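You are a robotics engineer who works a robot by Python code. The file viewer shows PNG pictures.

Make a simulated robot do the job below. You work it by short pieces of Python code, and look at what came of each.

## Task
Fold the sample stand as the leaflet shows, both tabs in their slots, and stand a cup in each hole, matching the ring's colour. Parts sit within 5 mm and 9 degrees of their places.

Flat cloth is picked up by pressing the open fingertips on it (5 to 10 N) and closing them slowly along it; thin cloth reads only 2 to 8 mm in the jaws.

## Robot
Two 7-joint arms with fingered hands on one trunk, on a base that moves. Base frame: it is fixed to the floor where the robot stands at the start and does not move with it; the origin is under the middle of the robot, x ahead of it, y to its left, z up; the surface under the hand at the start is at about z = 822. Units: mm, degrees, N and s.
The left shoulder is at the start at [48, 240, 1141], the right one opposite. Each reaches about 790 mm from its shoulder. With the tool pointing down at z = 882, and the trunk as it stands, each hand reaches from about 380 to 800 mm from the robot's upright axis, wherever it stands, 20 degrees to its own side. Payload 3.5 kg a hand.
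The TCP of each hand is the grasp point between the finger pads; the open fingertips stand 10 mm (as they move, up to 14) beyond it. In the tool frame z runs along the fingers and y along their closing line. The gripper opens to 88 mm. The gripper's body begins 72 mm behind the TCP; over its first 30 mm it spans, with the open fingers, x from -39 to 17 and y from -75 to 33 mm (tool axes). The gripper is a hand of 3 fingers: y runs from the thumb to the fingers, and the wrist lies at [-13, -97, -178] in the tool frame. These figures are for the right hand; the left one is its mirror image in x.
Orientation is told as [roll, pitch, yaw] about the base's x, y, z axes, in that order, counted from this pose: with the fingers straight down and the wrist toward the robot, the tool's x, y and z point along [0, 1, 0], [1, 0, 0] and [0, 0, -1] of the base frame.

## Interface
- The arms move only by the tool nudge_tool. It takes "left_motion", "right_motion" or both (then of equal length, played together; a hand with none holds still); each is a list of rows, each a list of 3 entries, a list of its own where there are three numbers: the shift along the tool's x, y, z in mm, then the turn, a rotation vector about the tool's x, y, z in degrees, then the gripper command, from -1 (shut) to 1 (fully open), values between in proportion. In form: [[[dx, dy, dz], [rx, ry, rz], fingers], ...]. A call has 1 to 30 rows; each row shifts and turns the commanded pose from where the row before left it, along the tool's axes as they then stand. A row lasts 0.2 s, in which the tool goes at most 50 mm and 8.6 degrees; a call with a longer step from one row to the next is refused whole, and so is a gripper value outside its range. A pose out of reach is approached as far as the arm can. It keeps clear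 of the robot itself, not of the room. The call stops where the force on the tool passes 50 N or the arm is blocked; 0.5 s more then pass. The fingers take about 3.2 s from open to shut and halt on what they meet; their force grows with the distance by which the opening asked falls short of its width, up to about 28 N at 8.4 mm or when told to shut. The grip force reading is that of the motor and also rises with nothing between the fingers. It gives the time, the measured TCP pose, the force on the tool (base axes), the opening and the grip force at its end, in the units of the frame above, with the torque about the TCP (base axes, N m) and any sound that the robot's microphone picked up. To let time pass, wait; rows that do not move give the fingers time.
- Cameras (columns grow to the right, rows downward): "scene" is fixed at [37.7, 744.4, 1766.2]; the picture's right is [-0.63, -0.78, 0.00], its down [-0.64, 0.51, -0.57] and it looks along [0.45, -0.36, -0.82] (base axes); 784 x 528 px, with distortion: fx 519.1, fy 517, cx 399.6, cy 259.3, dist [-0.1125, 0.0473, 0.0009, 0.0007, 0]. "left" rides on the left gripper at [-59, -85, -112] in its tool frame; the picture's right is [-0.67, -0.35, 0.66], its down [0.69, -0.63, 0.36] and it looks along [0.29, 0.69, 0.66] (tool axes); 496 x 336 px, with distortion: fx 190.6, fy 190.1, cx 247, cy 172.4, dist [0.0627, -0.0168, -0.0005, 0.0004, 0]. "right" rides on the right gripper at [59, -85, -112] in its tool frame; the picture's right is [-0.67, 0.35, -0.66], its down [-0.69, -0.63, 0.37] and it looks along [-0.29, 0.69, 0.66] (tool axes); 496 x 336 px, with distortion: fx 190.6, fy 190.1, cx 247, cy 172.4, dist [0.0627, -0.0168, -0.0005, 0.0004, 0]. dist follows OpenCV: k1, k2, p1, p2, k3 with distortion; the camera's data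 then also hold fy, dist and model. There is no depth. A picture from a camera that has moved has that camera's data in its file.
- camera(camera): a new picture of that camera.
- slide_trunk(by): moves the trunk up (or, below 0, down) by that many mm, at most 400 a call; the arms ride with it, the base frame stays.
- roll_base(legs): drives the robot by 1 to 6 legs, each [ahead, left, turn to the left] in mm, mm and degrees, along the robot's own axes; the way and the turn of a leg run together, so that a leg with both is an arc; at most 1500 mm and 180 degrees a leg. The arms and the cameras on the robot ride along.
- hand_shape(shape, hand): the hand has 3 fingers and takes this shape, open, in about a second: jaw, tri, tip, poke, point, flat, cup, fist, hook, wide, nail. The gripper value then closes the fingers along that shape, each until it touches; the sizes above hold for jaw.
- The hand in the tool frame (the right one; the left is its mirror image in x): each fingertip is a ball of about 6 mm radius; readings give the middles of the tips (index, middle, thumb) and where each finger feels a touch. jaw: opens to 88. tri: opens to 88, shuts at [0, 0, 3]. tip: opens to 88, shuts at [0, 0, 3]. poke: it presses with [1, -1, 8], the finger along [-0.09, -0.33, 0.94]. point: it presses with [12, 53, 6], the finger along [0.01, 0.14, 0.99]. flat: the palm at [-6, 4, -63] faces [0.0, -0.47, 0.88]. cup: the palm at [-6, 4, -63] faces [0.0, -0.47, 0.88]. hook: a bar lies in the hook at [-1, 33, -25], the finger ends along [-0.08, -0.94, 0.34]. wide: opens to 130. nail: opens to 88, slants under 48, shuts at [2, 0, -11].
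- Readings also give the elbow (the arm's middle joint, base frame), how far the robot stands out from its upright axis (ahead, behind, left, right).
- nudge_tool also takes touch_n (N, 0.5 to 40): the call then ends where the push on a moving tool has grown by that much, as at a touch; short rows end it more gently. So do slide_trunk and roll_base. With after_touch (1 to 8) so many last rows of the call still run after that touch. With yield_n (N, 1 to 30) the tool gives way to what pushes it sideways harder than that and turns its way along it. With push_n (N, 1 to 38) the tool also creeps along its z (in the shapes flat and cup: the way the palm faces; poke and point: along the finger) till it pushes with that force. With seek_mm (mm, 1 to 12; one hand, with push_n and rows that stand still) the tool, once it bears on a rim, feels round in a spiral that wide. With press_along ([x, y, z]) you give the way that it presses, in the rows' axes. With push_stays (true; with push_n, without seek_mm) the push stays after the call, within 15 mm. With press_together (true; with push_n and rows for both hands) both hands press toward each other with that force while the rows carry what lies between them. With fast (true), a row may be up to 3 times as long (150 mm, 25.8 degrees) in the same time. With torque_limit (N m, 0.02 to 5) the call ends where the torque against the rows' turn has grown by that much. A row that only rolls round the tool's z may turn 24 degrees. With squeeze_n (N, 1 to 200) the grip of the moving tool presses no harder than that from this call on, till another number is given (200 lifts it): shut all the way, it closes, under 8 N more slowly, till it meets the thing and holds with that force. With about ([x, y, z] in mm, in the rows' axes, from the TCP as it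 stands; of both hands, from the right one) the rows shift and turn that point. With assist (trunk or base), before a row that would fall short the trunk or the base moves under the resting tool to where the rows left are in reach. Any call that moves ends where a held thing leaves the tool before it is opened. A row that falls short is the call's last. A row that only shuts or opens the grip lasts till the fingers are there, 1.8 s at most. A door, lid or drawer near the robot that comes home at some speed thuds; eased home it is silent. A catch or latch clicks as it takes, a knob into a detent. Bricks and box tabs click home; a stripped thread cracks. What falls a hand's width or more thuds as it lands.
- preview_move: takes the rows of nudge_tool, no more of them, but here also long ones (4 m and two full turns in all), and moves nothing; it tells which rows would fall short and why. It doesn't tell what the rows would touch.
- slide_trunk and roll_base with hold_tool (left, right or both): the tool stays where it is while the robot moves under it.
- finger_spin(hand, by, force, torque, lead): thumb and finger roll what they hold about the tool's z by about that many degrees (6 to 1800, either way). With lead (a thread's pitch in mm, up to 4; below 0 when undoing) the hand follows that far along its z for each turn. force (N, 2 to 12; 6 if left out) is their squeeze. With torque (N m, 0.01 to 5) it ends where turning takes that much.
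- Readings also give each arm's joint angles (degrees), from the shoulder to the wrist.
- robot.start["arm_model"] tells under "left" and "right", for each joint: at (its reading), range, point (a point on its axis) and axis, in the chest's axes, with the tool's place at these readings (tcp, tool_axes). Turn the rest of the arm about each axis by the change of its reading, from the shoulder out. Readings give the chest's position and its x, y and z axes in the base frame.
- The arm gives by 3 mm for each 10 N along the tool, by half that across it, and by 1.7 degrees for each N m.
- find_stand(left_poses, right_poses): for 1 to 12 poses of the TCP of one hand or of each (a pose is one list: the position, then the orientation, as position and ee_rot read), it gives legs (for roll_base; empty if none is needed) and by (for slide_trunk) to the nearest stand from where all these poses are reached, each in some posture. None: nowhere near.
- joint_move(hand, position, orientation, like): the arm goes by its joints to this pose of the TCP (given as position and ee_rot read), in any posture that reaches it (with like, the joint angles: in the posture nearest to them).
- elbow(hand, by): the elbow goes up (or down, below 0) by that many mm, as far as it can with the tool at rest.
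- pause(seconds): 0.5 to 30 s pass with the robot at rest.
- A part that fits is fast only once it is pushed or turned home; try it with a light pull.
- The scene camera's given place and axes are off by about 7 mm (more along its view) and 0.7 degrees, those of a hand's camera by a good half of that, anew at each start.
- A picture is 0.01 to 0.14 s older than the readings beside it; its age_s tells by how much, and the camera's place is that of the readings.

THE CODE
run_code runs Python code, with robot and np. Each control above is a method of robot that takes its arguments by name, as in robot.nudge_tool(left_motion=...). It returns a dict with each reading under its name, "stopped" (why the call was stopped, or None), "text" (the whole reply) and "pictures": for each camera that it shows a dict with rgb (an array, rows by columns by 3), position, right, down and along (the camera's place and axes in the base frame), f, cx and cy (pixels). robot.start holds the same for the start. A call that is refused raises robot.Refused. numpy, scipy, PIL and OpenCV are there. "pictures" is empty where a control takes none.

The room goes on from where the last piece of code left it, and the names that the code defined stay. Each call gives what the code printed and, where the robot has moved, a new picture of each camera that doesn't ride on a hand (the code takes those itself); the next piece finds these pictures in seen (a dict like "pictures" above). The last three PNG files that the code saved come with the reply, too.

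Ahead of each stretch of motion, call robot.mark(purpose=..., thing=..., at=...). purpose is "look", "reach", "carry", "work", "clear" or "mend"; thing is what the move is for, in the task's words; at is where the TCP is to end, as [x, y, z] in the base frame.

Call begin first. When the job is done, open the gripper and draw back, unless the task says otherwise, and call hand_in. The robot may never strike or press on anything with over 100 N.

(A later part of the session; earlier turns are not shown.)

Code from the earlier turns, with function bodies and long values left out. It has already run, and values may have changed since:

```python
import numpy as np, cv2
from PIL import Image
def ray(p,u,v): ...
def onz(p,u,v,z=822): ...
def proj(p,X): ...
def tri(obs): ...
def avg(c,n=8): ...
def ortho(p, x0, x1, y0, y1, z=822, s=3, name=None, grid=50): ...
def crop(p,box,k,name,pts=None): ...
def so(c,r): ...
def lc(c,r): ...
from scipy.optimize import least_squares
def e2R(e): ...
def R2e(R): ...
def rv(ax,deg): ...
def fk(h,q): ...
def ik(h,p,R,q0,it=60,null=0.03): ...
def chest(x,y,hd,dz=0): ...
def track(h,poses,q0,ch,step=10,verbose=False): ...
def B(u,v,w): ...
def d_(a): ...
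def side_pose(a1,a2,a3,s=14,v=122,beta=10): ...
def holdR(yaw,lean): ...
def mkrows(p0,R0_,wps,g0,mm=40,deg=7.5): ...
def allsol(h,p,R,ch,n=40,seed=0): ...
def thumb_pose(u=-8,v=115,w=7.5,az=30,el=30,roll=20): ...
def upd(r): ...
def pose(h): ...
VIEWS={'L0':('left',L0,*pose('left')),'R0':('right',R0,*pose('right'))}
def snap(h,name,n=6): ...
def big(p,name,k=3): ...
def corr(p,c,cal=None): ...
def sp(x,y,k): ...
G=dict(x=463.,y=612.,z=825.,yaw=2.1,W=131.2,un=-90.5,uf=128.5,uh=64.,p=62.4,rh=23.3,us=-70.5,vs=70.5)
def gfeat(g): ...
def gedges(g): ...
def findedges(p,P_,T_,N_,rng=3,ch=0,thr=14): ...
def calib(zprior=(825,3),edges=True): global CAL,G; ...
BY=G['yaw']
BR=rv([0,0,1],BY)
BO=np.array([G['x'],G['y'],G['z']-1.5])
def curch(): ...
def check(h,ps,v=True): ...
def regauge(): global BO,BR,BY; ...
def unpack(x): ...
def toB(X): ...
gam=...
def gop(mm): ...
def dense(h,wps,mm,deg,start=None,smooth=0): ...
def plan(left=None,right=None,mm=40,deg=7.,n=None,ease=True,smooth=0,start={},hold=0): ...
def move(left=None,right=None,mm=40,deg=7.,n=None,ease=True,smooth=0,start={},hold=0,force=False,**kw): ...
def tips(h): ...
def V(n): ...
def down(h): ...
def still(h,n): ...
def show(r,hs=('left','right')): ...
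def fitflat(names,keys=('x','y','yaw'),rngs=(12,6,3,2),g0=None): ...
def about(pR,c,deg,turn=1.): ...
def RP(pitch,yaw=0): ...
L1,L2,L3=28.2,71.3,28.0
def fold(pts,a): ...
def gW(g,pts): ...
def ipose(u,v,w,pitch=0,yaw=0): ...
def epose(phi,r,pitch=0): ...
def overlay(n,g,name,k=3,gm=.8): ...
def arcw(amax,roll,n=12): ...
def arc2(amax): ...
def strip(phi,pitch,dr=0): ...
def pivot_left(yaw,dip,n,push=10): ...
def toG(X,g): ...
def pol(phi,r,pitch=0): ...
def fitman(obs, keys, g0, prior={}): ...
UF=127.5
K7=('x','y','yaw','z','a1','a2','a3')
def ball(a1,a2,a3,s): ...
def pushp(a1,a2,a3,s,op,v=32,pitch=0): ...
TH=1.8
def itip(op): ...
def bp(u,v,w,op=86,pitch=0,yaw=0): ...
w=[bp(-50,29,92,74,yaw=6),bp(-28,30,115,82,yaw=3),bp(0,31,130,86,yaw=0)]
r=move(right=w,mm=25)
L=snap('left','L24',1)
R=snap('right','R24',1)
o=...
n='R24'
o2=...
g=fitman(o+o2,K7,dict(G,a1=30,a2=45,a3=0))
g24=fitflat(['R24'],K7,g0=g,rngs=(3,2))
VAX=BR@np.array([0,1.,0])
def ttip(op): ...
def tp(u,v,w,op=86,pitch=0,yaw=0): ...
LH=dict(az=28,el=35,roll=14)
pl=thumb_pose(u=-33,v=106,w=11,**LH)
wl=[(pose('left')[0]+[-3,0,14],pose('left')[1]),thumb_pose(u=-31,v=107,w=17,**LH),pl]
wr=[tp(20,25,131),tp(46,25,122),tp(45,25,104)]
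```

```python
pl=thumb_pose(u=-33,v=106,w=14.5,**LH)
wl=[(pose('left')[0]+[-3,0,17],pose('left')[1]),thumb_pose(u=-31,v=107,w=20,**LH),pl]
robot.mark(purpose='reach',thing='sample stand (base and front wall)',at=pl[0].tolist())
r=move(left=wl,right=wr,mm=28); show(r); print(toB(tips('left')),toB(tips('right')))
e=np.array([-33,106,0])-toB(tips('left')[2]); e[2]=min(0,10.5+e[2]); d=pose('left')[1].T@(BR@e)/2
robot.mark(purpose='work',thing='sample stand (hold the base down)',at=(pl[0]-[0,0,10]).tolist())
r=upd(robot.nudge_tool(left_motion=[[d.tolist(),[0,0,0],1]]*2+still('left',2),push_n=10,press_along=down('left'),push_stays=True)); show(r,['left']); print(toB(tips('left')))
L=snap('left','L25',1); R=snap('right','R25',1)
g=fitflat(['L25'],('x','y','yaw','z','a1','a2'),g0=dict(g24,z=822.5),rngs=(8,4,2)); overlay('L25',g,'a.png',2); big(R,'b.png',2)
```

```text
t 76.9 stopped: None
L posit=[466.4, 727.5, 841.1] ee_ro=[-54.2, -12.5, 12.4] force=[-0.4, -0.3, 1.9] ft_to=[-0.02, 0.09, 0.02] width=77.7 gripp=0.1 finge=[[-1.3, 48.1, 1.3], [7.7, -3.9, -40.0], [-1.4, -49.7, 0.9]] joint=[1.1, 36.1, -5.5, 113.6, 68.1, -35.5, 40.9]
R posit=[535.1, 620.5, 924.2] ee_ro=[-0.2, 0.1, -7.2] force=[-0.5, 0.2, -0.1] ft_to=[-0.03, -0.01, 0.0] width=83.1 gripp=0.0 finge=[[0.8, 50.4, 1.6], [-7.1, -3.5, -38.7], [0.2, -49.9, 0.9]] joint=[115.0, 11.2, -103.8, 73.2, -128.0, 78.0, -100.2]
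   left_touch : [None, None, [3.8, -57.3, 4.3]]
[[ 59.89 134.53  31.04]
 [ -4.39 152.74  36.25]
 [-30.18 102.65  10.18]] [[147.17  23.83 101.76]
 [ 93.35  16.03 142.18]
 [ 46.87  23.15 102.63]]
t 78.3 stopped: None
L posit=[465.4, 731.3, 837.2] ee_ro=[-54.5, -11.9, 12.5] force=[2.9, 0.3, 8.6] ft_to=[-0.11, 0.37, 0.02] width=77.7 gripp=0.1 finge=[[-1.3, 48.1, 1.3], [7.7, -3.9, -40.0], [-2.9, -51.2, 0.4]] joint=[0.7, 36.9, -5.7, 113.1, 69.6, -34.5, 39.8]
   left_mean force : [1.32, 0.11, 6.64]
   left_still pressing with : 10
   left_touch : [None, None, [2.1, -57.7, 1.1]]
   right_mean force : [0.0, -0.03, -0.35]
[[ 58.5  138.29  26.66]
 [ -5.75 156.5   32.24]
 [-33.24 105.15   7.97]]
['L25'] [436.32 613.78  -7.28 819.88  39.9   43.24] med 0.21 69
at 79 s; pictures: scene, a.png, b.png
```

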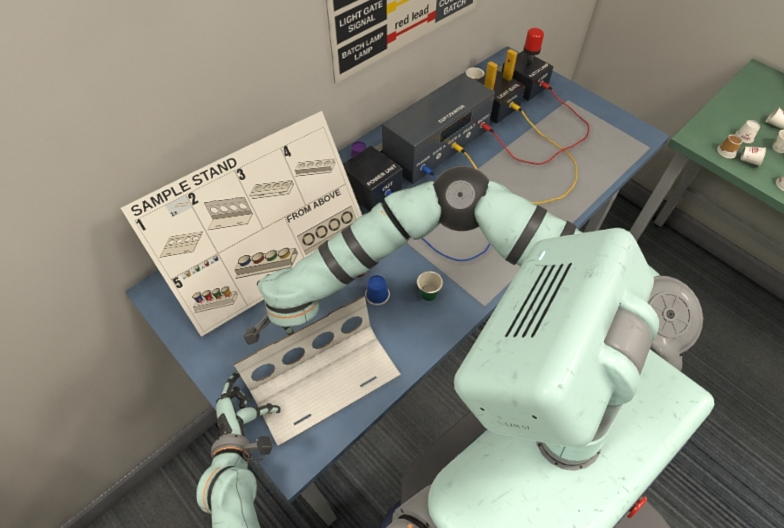

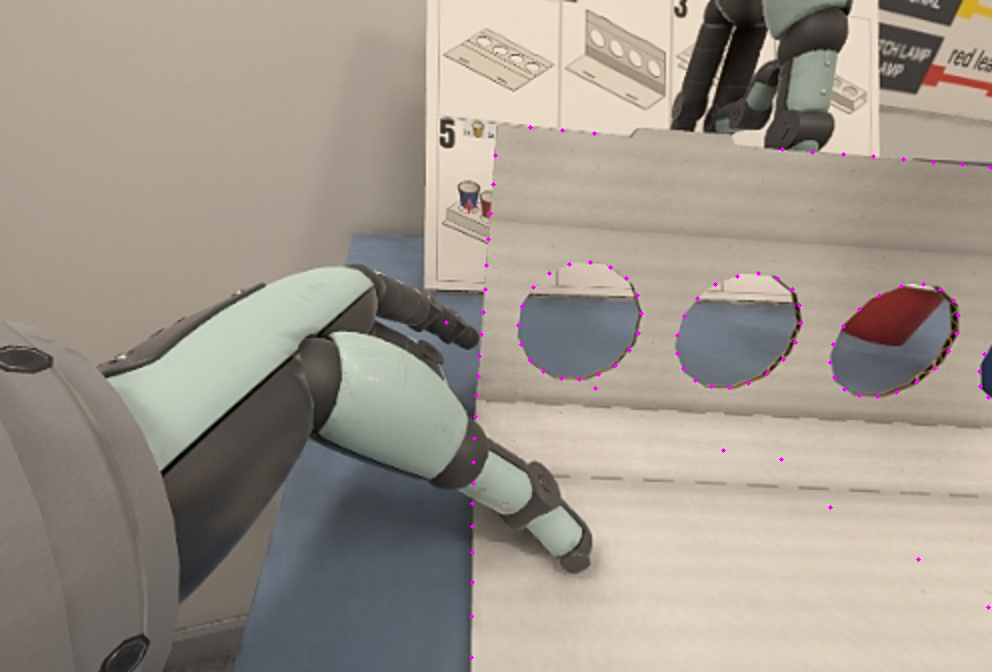

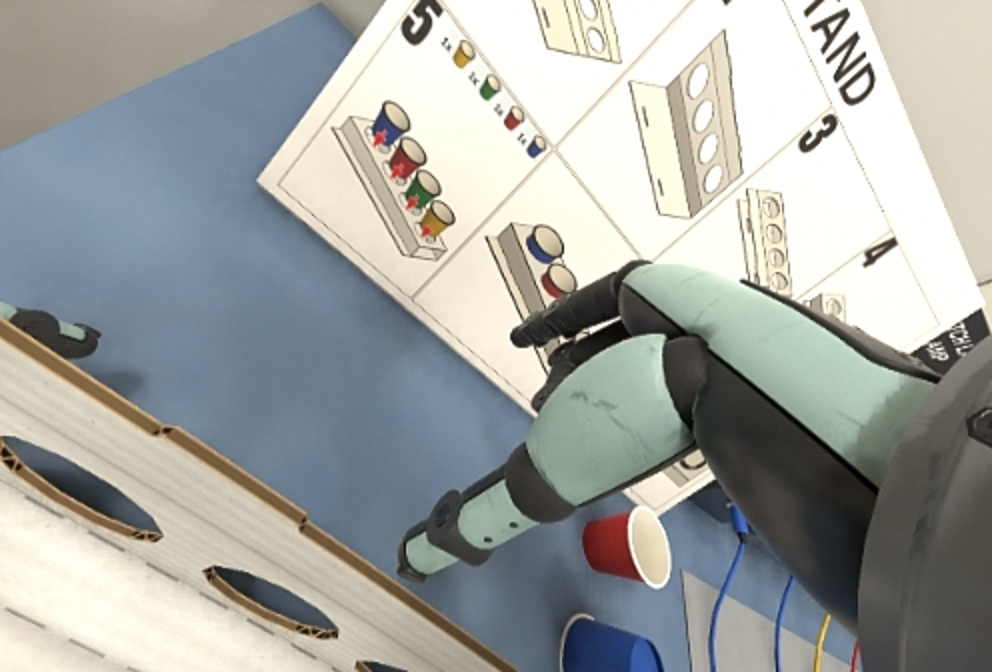

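```python
def tpush(a1,a2,a3,s,op=86,pitch=0,v=25):
    b=ball(a1,a2,a3,s); return tp(b[0],v,b[2],op,pitch)
w=[]
for T in np.linspace(90,169,12):
    a1=np.interp(T,[85,143,160,170],[32,64,77,88]); w.append(tpush(a1,T-a1,np.interp(T,[85,143,170],[0,5,7]),np.interp(T,[85,170],[16,18])))
robot.mark(purpose='work',thing='sample stand (first and second fold)',at=w[-1][0].tolist())
r=move(right=w,mm=14,hold=3); show(r); print(toB(tips('right')),toB(tips('left')))
L=snap('left','L26',1); R=snap('right','R26',1)
big(gam(L),'a.png',3); big(R,'b.png',3)
```

```text
t 82.5 stopped: None
L posit=[463.1, 732.2, 837.0] ee_ro=[-54.9, -11.6, 12.9] force=[0.2, 0.1, 9.2] ft_to=[-0.42, 0.55, 0.04] width=77.7 gripp=0.0 finge=[[-1.3, 48.1, 1.3], [7.7, -3.9, -40.0], [-2.5, -52.5, -1.7]] joint=[0.6, 36.8, -5.6, 113.0, 69.6, -34.4, 40.2]
R posit=[401.3, 639.6, 877.2] ee_ro=[0.3, 0.3, -7.5] force=[0.7, 1.1, 3.4] ft_to=[0.06, 0.23, -0.04] width=79.4 gripp=0.0 finge=[[0.8, 50.4, 1.6], [-7.1, -3.5, -38.7], [0.5, -50.4, 1.1]] joint=[117.2, 4.7, -104.7, 93.4, -136.7, 87.2, -76.8]
   left_mean force : [-0.76, 0.79, 6.52]
   left_still pressing with : 10
   left_touch : [None, None, [2.0, -58.3, 0.3]]
   right_mean force : [2.54, 0.48, 6.09]
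   right_touch : [None, None, [3.2, -55.3, 5.4]]
[[ 12.02  25.65  54.59]
 [-41.7   17.77  95.13]
 [-88.77  25.78  55.61]] [[ 56.05 139.23  26.23]
 [ -8.29 157.12  31.82]
 [-37.58 106.75   8.65]]
at 83 s; pictures: scene, a.png, b.png
```

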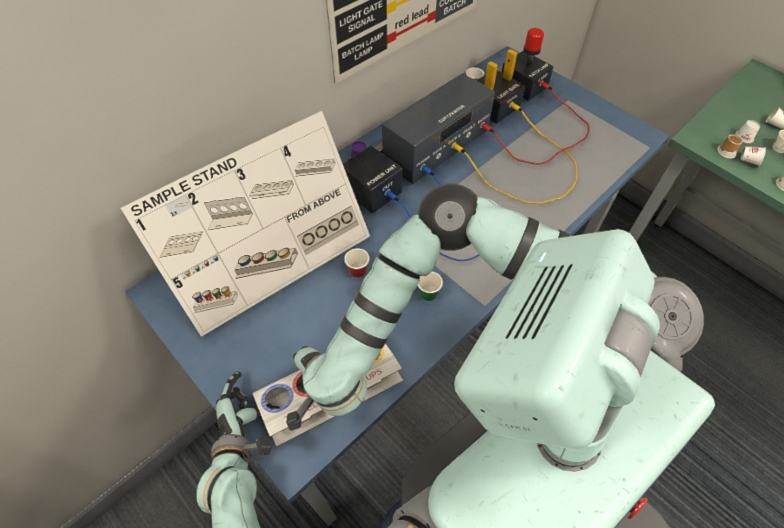

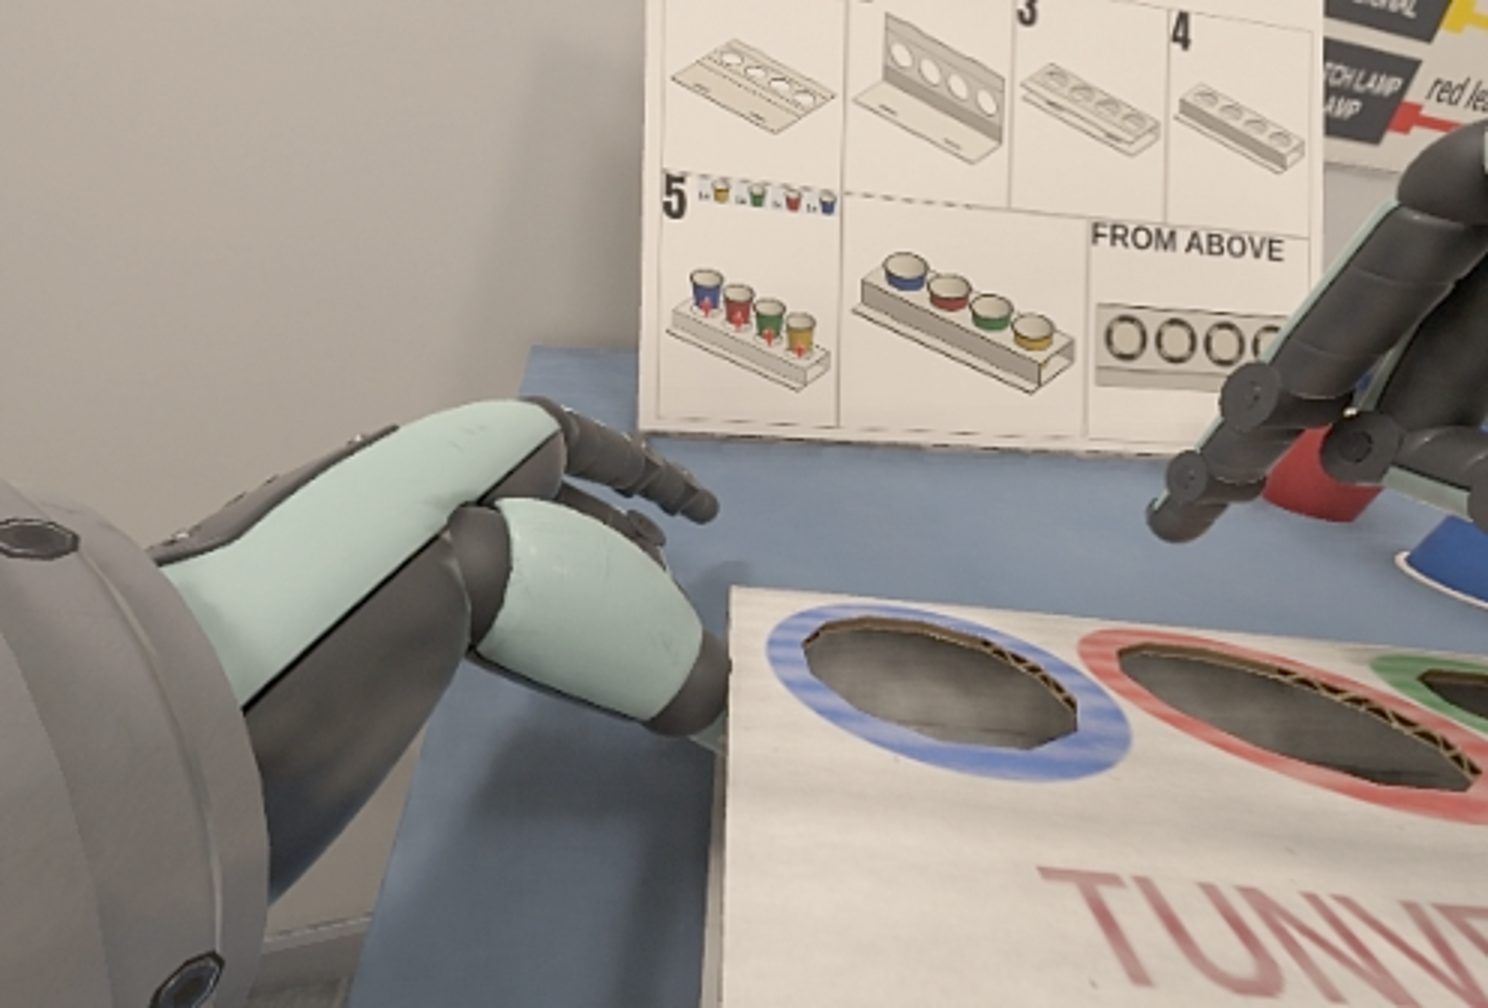

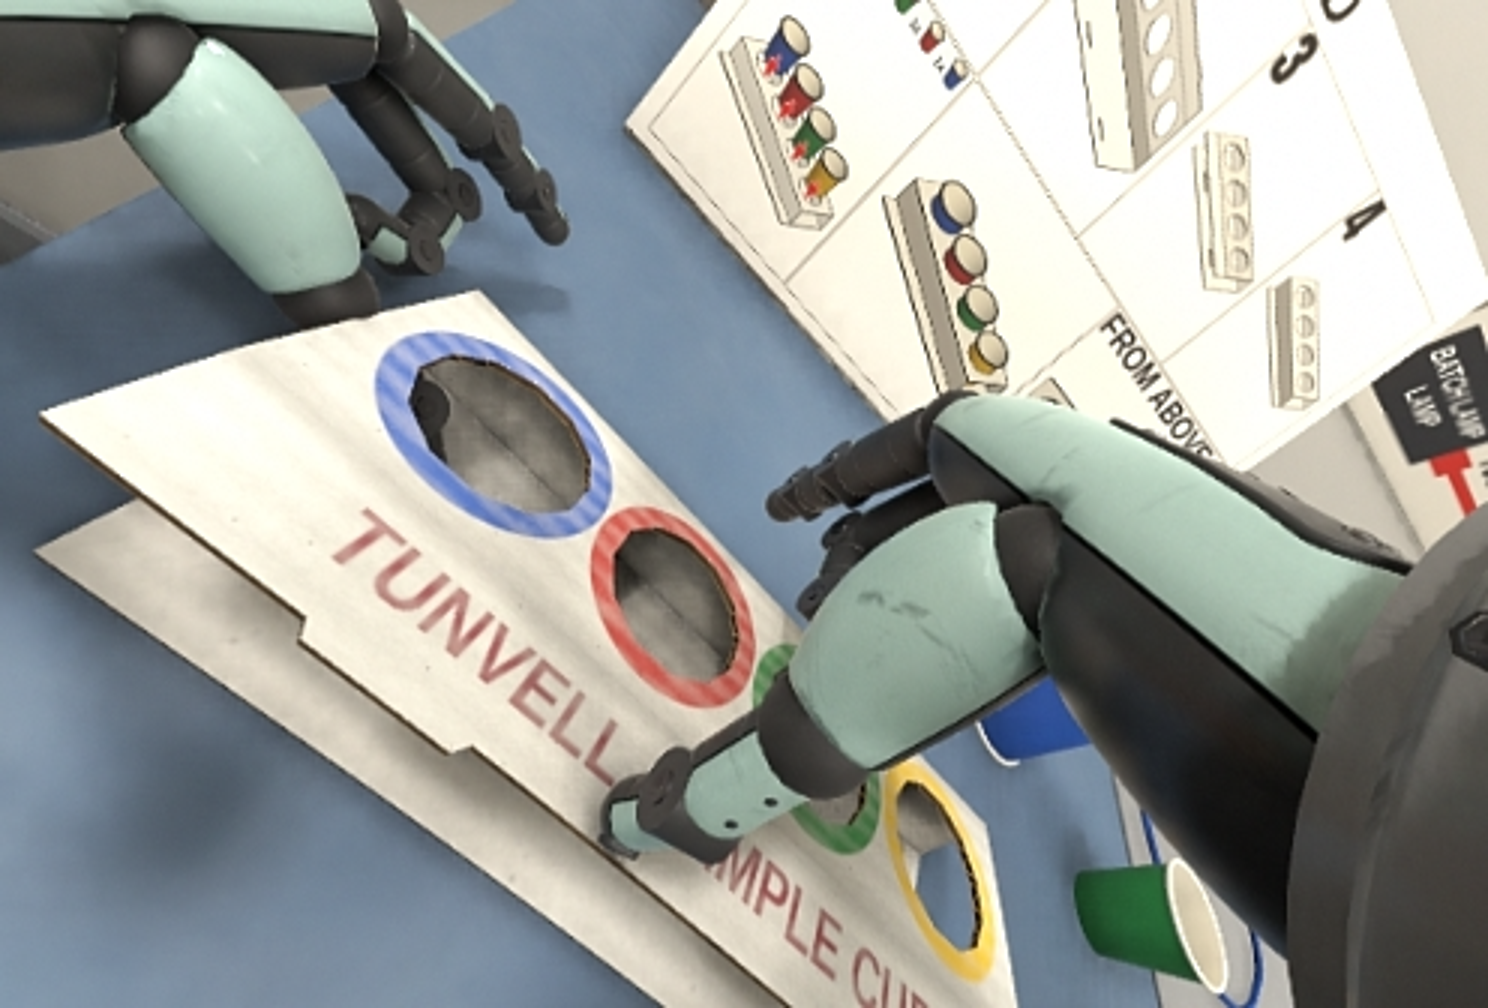

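```python
n='L26'; o=[(n,sp(731,587,3),(L1+.01,130,-TH)),(n,sp(1400,637,3),(L1+.01,None,-TH))]
n='R26'; o2=[(n,sp(33,551,3),(-91,130)),(n,sp(640,1000,3),(-91,None)),(n,sp(39,413,3),(UF,130,-TH)),(n,sp(305,618,3),(UF,86.5,-TH)),(n,sp(472,746,3),(UF,53.5,-TH)),(n,sp(800,998,3),(UF,None,-TH)),(n,sp(477,291,3),(L1+.01,130,-TH)),(n,sp(987,823,3),(L1+.01,-130,-TH)),(n,sp(245,344,3),(L1+L2,130,-TH))]
g=fitman(o+o2,K7,dict(G,a1=80,a2=82,a3=10),prior={'z':1})
print(toG(tips('left'),g),toG(tips('right'),g)); print(toG(gW(g,[[L1,0,0],[L1+L2,0,0],[UF,0,0]]),g))
r=upd(robot.pause(seconds=1)); show(r)
VIEWS['S26']=('scene',avg('scene',3),None,None); crop(V('S26'),(200,320,420,470),6,'a.png',gW(g,[[-91,130,0],[-91,-130,0],[UF,130,-TH],[UF,-130,-TH],[L1+.01,130,-TH]]))
```

```text
{'x': 425.6, 'y': 611.3, 'yaw': -9.8, 'z': 823.3, 'a1': 64.0, 'a2': 101.0, 'a3': 10.2} rms 1.05
[[ 60.53 142.03  23.7 ]
 [ -4.54 157.05  29.29]
 [-31.57 105.43   6.12]] [[ 21.6   26.61  52.06]
 [-31.72  16.35  92.6 ]
 [-79.11  22.27  53.08]]
[[ 12.35  -0.    25.35]
 [-56.52   0.    43.81]
 [-84.42  -0.    46.17]]
t 85.9 stopped: None
L posit=[465.7, 731.1, 836.5] ee_ro=[-55.0, -11.2, 12.6] force=[2.9, 6.4, 8.8] ft_to=[-0.68, 0.66, -0.26] width=79.3 gripp=0.0 finge=[[-1.3, 48.1, 1.3], [7.7, -3.9, -40.0], [-5.3, -53.0, -0.2]] joint=[0.9, 37.5, -5.9, 112.4, 70.8, -34.2, 39.7]
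R posit=[400.6, 640.5, 876.6] ee_ro=[0.3, 0.5, -7.2] force=[-1.6, -0.2, 7.4] ft_to=[0.07, 0.41, 0.06] width=79.3 gripp=0.0 finge=[[0.8, 50.4, 1.6], [-7.1, -3.5, -38.7], [-1.3, -47.2, 0.8]] joint=[117.2, 4.9, -104.7, 93.6, -136.6, 87.2, -76.9]
   left_mean force : [2.3, 3.05, 9.33]
   left_still pressing with : 10
   left_touch : [None, None, [-1.5, -59.4, 1.8]]
   right_mean force : [-0.65, 0.03, 5.81]
   right_touch : [None, None, [1.9, -52.8, 6.3]]
at 86 s; pictures: scene, a.png
```

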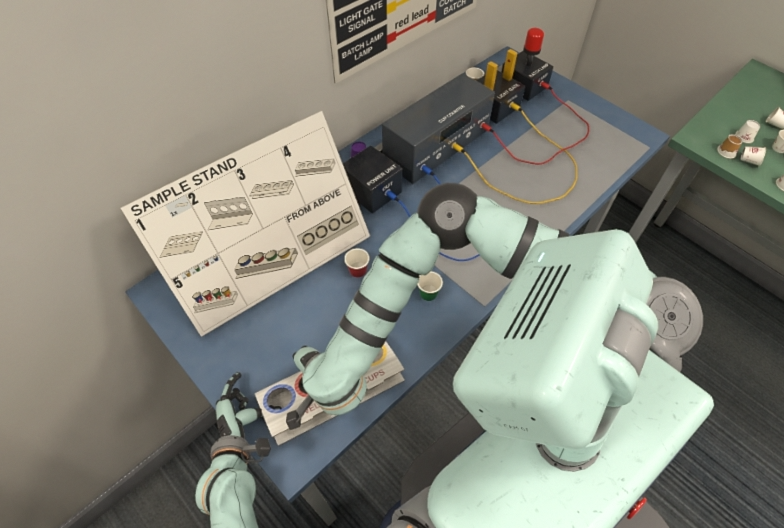

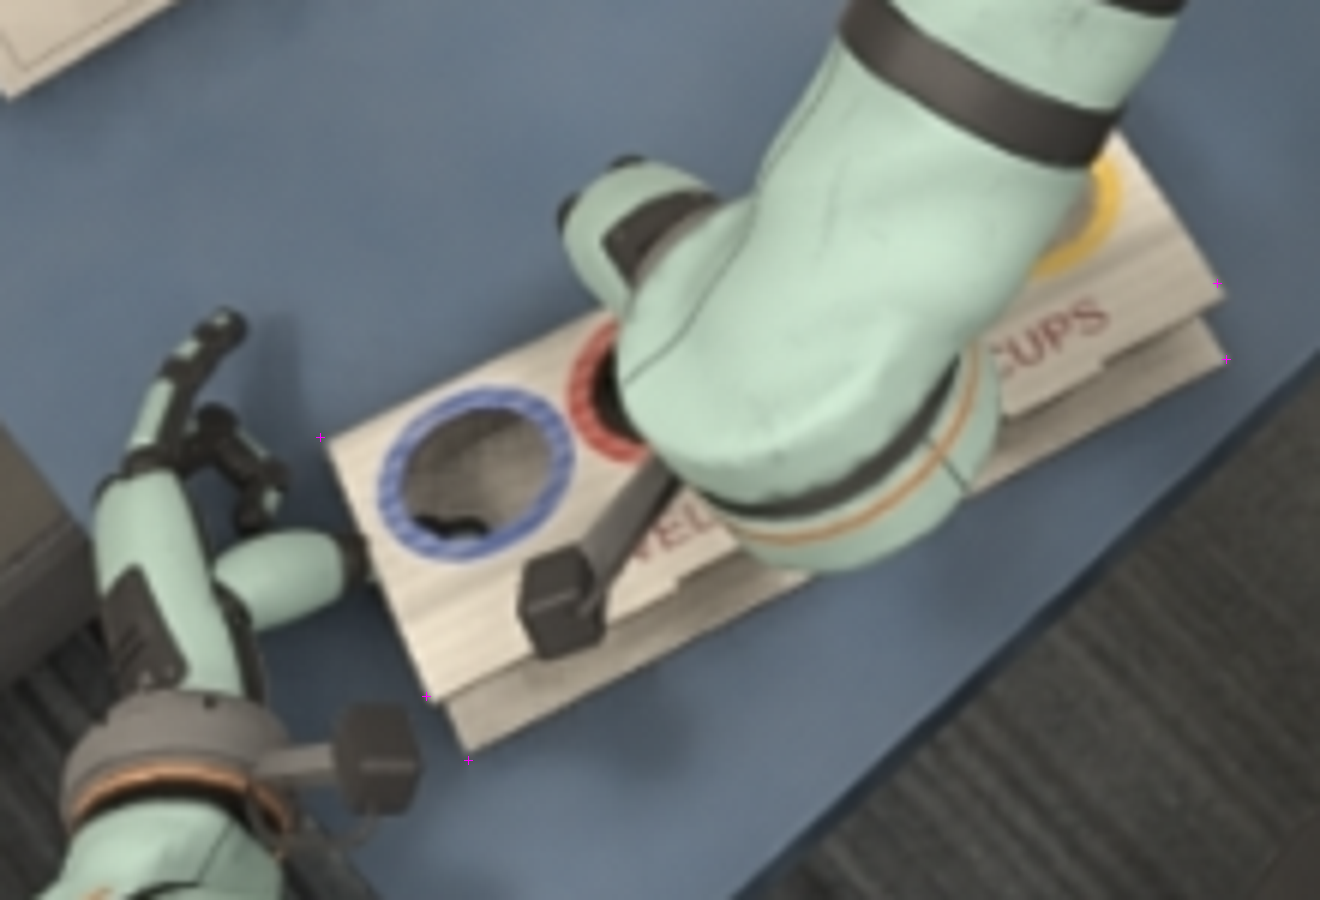

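```python
def gW(g,pts):
    M=rv([0,0,1],g['yaw'])@rv([0,1,0],g.get('pit',0))@rv([1,0,0],g.get('rol',0))
    return np.array([g['x'],g['y'],g['z']])+fold(pts,[g.get('a1',0),g.get('a2',0),g.get('a3',0)])@M.T
G.update(pit=0,rol=0,rr=29.5)
def oedges(g):
    P_=[];N=[]
    for s in np.linspace(.04,.96,24):
        v=(2*s-1)*130; P_.append((-91,v,0));N.append((-1,0))
        P_.append((UF+(3 if 56<abs(v)<84 else 0),v,-TH));N.append((1,0))
        P_.append((L1+.6,v,-TH));N.append((-1,0))
    for sg in (1,-1):
        for u in list(np.linspace(L1+4,UF-2,14)): P_.append((u,130*sg,-TH));N.append((0,sg))
        for u in np.linspace(-89,-76,5): P_.append((u,130*sg,0));N.append((0,sg))
    for i in range(4):
        for a in np.arange(0,2*np.pi,2*np.pi/30):
            P_.append((g['uh']+g['rr']*np.cos(a),(1.5-i)*g['p']+g['rr']*np.sin(a),-TH));N.append((-np.cos(a),-np.sin(a)))
    P_=np.array(P_);N=np.c_[N,np.zeros(len(N))]
    return gW(g,P_),gW(g,P_+np.cross(N,[0,0,1.])*.5),gW(g,P_+N*.5)
def mn(p): q=dict(p); q['rgb']=p['rgb'].min(2,keepdims=True); return q
def fitout(names,keys,g0,rngs=(10,5,3,2),prior={}):
    g=dict(g0)
    for rng in rngs:
        E={v:findedges(mn(V(v)),*oedges(g),rng=rng if VIEWS[v][0]!='scene' else min(rng,3),thr=12) for v in names}
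        def res(x):
            gg=dict(g,**dict(zip(keys,x))); Pe=oedges(gg)[0]
            return np.concatenate([((proj(V(v),Pe)-q)*m).sum(1)[ok] for v,(q,m,ok) in E.items()]+[[(gg[k]-g0[k])/s for k,s in prior.items()]])
        s=least_squares(res,[g[k] for k in keys],loss='soft_l1',f_scale=.4); g.update(zip(keys,s.x))
    print(names,dict(zip(keys,s.x.round(1).tolist())),'med',np.median(np.abs(s.fun)).round(2),len(s.fun)); return g
def overlay(n,g,name,k=3,gm=.8):
    p=V(n); a=np.array(Image.fromarray(gam(p,gm)['rgb']).resize((p['rgb'].shape[1]*k,p['rgb'].shape[0]*k),Image.BICUBIC))
    P_=oedges(g)[0]; d=P_-p['position']; P_=P_[d@p['along']>.5*np.linalg.norm(d,axis=1)]
    for u,v in proj(p,P_):
        if abs(u)<2000 and abs(v)<2000: cv2.circle(a,(int((u+.5)*k),int((v+.5)*k)),2,(255,0,255),-1)
    Image.fromarray(a).save(name)
snap('right','R27',1); snap('left','L27',1)
g=dict(g,pit=0,rol=0,rr=29.5)
g=fitout(['R27'],K7+('rr',),g,rngs=(14,8,4,2)); g2=fitout(['R27'],K7+('rr','pit','rol'),g); overlay('R27',g2,'a.png')
fitout(['S26'],('x','y','yaw','a1','a2'),dict(g,z=822.25))
print(toG(tips('left'),g),toG(tips('right'),g)); print(toG(gW(g,[[L1,0,0],[L1+L2,0,0],[UF,0,0]]),g))
```

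```text
['R27'] {'x': 423.5, 'y': 605.0, 'yaw': -11.6, 'z': 821.6, 'a1': 72.7, 'a2': 94.4, 'a3': 6.6, 'rr': 30.3} med 0.1 161
['R27'] {'x': 423.4, 'y': 605.0, 'yaw': -11.7, 'z': 821.6, 'a1': 72.8, 'a2': 94.7, 'a3': 6.9, 'rr': 30.3, 'pit': 0.3, 'rol': -0.1} med 0.09 163
['S26'] {'x': 426.3, 'y': 609.9, 'yaw': -10.3, 'a1': 73.5, 'a2': 92.4} med 0.15 135
[[ 59.65 149.73  24.52]
 [ -5.76 163.04  30.43]
 [-31.08 107.71   8.95]] [[ 20.63  34.86  52.93]
 [-32.13  22.63  93.66]
 [-76.51  25.21  54.57]]
[[  8.37   0.    26.93]
 [-61.14  -0.    42.8 ]
 [-88.97  -0.    45.83]]
at 89 s; pictures: a.png
```

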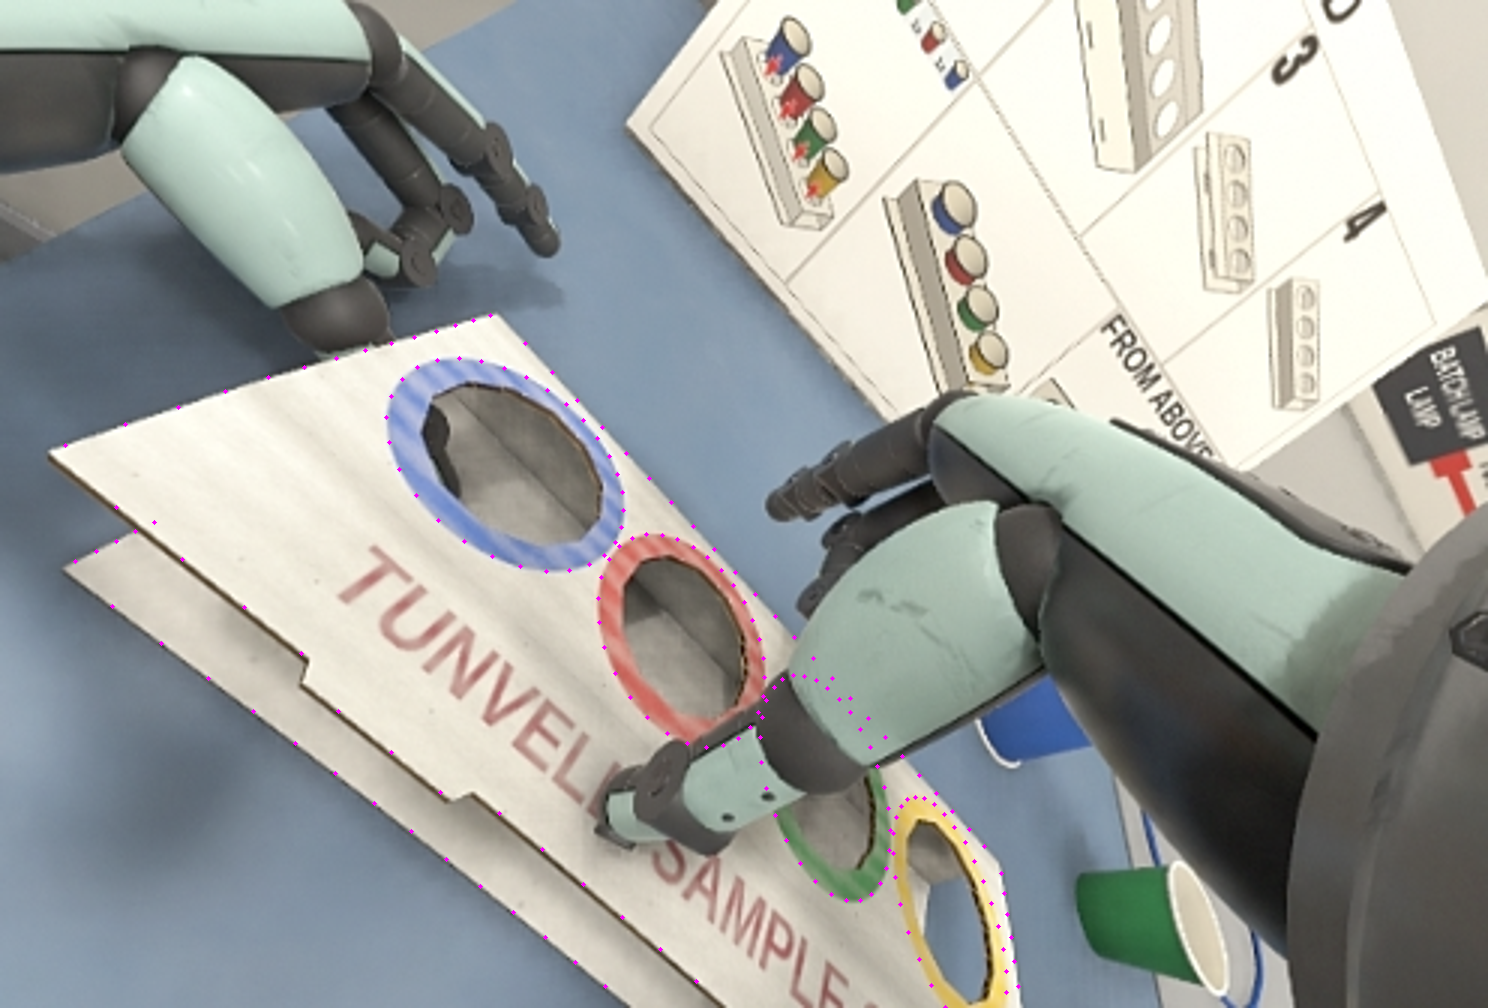

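```python
r=upd(robot.nudge_tool(left_motion=still('left',2),push_n=6,press_along=down('left'),push_stays=True)); show(r)
snap('right','R28',1); g=fitout(['R28'],K7,g,rngs=(10,4,2))
def setframe(g):
    global BO,BR,BY,VAX
    G.update(x=g['x'],y=g['y'],yaw=g['yaw']); BY=g['yaw']; BR=rv([0,0,1],BY); BO=np.array([g['x'],g['y'],g['z']]); VAX=BR@np.array([0,1.,0])
setframe(g)   # w is now counted from the top of the base
H3=toB(gW(g,[L1+L2,0,0])[0]); th=toB(tips('right')[2]); print('h3',H3,'thumb',th,'left',toB(tips('left')[2]))
du=H3[0]+61
w=[tp(-83+du,25,50),tp(-86+du,25,42),tp(-86+du,25,32,pitch=-1),tp(-83+du,25,23,82,pitch=-2)]
robot.mark(purpose='work',thing='sample stand (third fold)',at=w[-1][0].tolist())
r=move(right=w,mm=5,ease=False,touch_n=25,squeeze_n=20); show(r); print(toB(tips('right')),toB(tips('left')))
L=snap('left','L29',1); R=snap('right','R29',1)
big(gam(L),'a.png',2); big(R,'b.png',3)
```

```text
t 91.2 stopped: None
L posit=[463.2, 732.3, 828.8] ee_ro=[-54.5, -11.4, 12.7] force=[2.0, 0.5, 7.3] ft_to=[-0.41, 0.44, 0.03] width=79.2 gripp=0.0 finge=[[-1.3, 48.1, 1.3], [7.7, -3.9, -40.0], [-12.5, -53.0, -1.0]] joint=[0.6, 36.9, -6.4, 112.0, 70.0, -33.5, 38.8]
R posit=[401.1, 641.1, 874.8] ee_ro=[0.1, 0.3, -7.4] force=[0.6, 1.0, 3.9] ft_to=[0.07, 0.21, -0.08] width=78.9 gripp=0.0 finge=[[0.8, 50.4, 1.6], [-7.1, -3.5, -38.7], [-0.2, -47.9, -0.2]] joint=[117.2, 4.6, -104.8, 93.4, -136.8, 87.3, -76.7]
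   left_mean force : [1.08, 0.81, 8.56]
   left_still pressing with : 6
   left_touch : [None, None, [-7.9, -59.6, 1.2]]
   right_mean force : [-0.01, 1.59, 3.62]
   right_touch : [None, None, [3.3, -51.4, 7.5]]
['R28'] {'x': 423.4, 'y': 605.0, 'yaw': -11.6, 'z': 821.7, 'a1': 69.8, 'a2': 96.9, 'a3': 6.4} med 0.11 164
h3 [-59.69   0.    42.78] thumb [-76.92  27.16  53.54] left [-33.34 104.58   7.16]
t 93.8 stopped: None
L posit=[464.5, 732.3, 824.1] ee_ro=[-55.5, -11.2, 12.8] force=[2.9, 3.9, 3.9] ft_to=[-0.96, 0.49, -0.1] width=77.8 gripp=0.1 finge=[[-1.3, 48.1, 1.3], [7.7, -3.9, -40.0], [-16.9, -53.2, -2.2]] joint=[0.8, 37.4, -7.2, 110.6, 72.2, -31.5, 36.5]
R posit=[395.3, 635.6, 849.4] ee_ro=[-0.4, 2.9, -11.6] force=[-1.1, -0.3, 15.7] ft_to=[0.15, 0.71, 0.02] width=77.4 gripp=0.0 finge=[[0.6, 47.4, 3.6], [-7.1, -3.5, -38.7], [-2.0, -46.9, 1.0]] joint=[113.9, 2.8, -106.0, 90.7, -135.5, 87.5, -74.7]
   left_still pressing with : 6
   left_touch : [None, None, [-12.7, -60.2, 0.5]]
   right_touch : [[2.1, 39.9, -3.6], None, [-1.6, -46.3, 3.4]]
[[ 13.42  24.93  21.69]
 [-35.27  17.5   66.57]
 [-80.63  22.3   29.08]] [[ 58.2  150.83  12.06]
 [ -7.25 164.08  17.63]
 [-32.44 103.13   6.94]]
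at 94 s; pictures: scene, a.png, b.png
```

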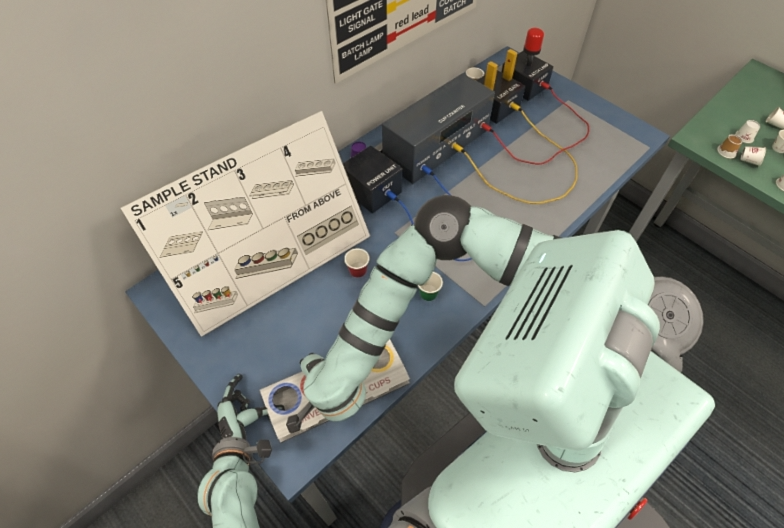

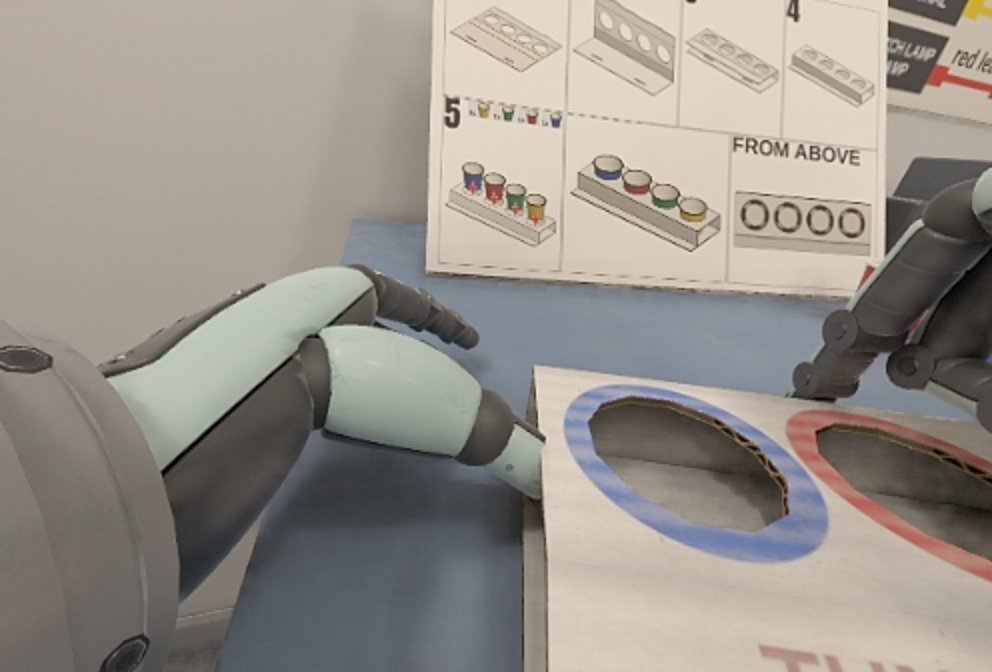

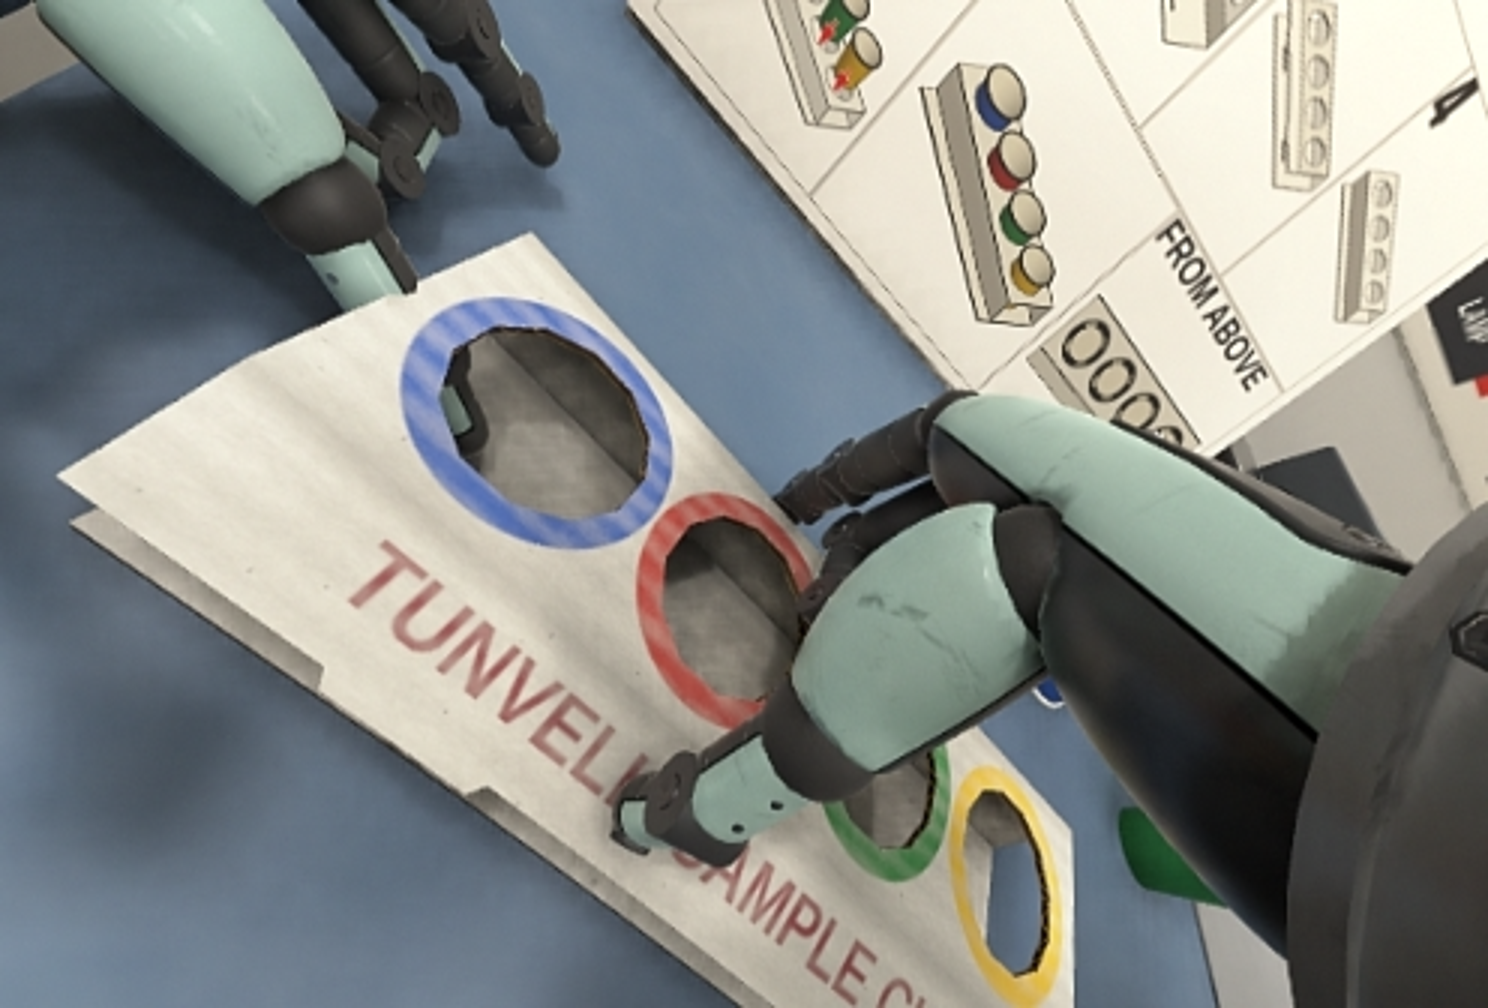

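```python
g29=fitout(['R29'],K7,dict(g,a1=80,a2=100,a3=20,x=g['x']-2,y=g['y']-2),rngs=(14,8,4,2))
snap('right','R30',1); g=fitout(['R30'],K7,g29,rngs=(14,8,4,2)); fitout(['R30'],K7+('pit','rol'),g); overlay('R30',g,'a.png')
r=upd(robot.pause(seconds=0.5)); show(r)
print(toG(tips('left'),g),toG(tips('right'),g)); print(toG(gW(g,[[L1,0,0],[L1+L2,0,0],[UF,0,0]]),g))
```

```text
['R29'] {'x': 419.7, 'y': 599.0, 'yaw': -13.2, 'z': 820.7, 'a1': 74.9, 'a2': 104.7, 'a3': 23.8} med 0.11 154
['R30'] {'x': 421.4, 'y': 598.9, 'yaw': -13.1, 'z': 820.9, 'a1': 76.7, 'a2': 103.2, 'a3': 24.4} med 0.12 155
['R30'] {'x': 421.3, 'y': 598.9, 'yaw': -13.2, 'z': 821.0, 'a1': 76.6, 'a2': 103.5, 'a3': 23.7, 'pit': 0.1, 'rol': -0.1} med 0.1 154
t 97.7 stopped: None
L posit=[463.8, 732.8, 824.3] ee_ro=[-55.3, -11.1, 12.7] force=[3.1, 4.8, 6.2] ft_to=[-0.86, 0.65, -0.17] width=79.4 gripp=0.0 finge=[[-1.3, 48.1, 1.3], [7.7, -3.9, -40.0], [-18.1, -53.0, -2.0]] joint=[1.0, 37.7, -7.4, 110.3, 72.5, -31.7, 36.5]
R posit=[394.9, 635.8, 847.9] ee_ro=[-0.3, 2.7, -11.4] force=[-3.8, -1.9, 13.7] ft_to=[0.12, 0.65, 0.12] width=70.9 gripp=0.0 finge=[[0.0, 45.8, 2.1], [-7.1, -3.5, -38.7], [0.4, -47.1, 1.0]] joint=[113.8, 2.7, -106.2, 90.8, -135.7, 87.5, -74.5]
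   left_mean force : [3.6, 5.24, 5.74]
   left_still pressing with : 6
   left_touch : [None, None, [-13.6, -61.0, 1.1]]
   right_mean force : [-4.04, -1.5, 13.58]
   right_touch : [[1.0, 40.0, -3.6], None, [-1.2, -46.0, 3.9]]
[[ 54.11 158.96  12.93]
 [-11.64 170.55  18.73]
 [-34.91 108.24   8.87]] [[ 11.48  31.3   22.7 ]
 [-35.61  22.98  65.81]
 [-81.24  28.89  28.17]]
[[  6.49   0.    27.44]
 [-64.81   0.    27.57]
 [-90.33   0.    16.06]]
at 98 s; pictures: scene, a.png
```

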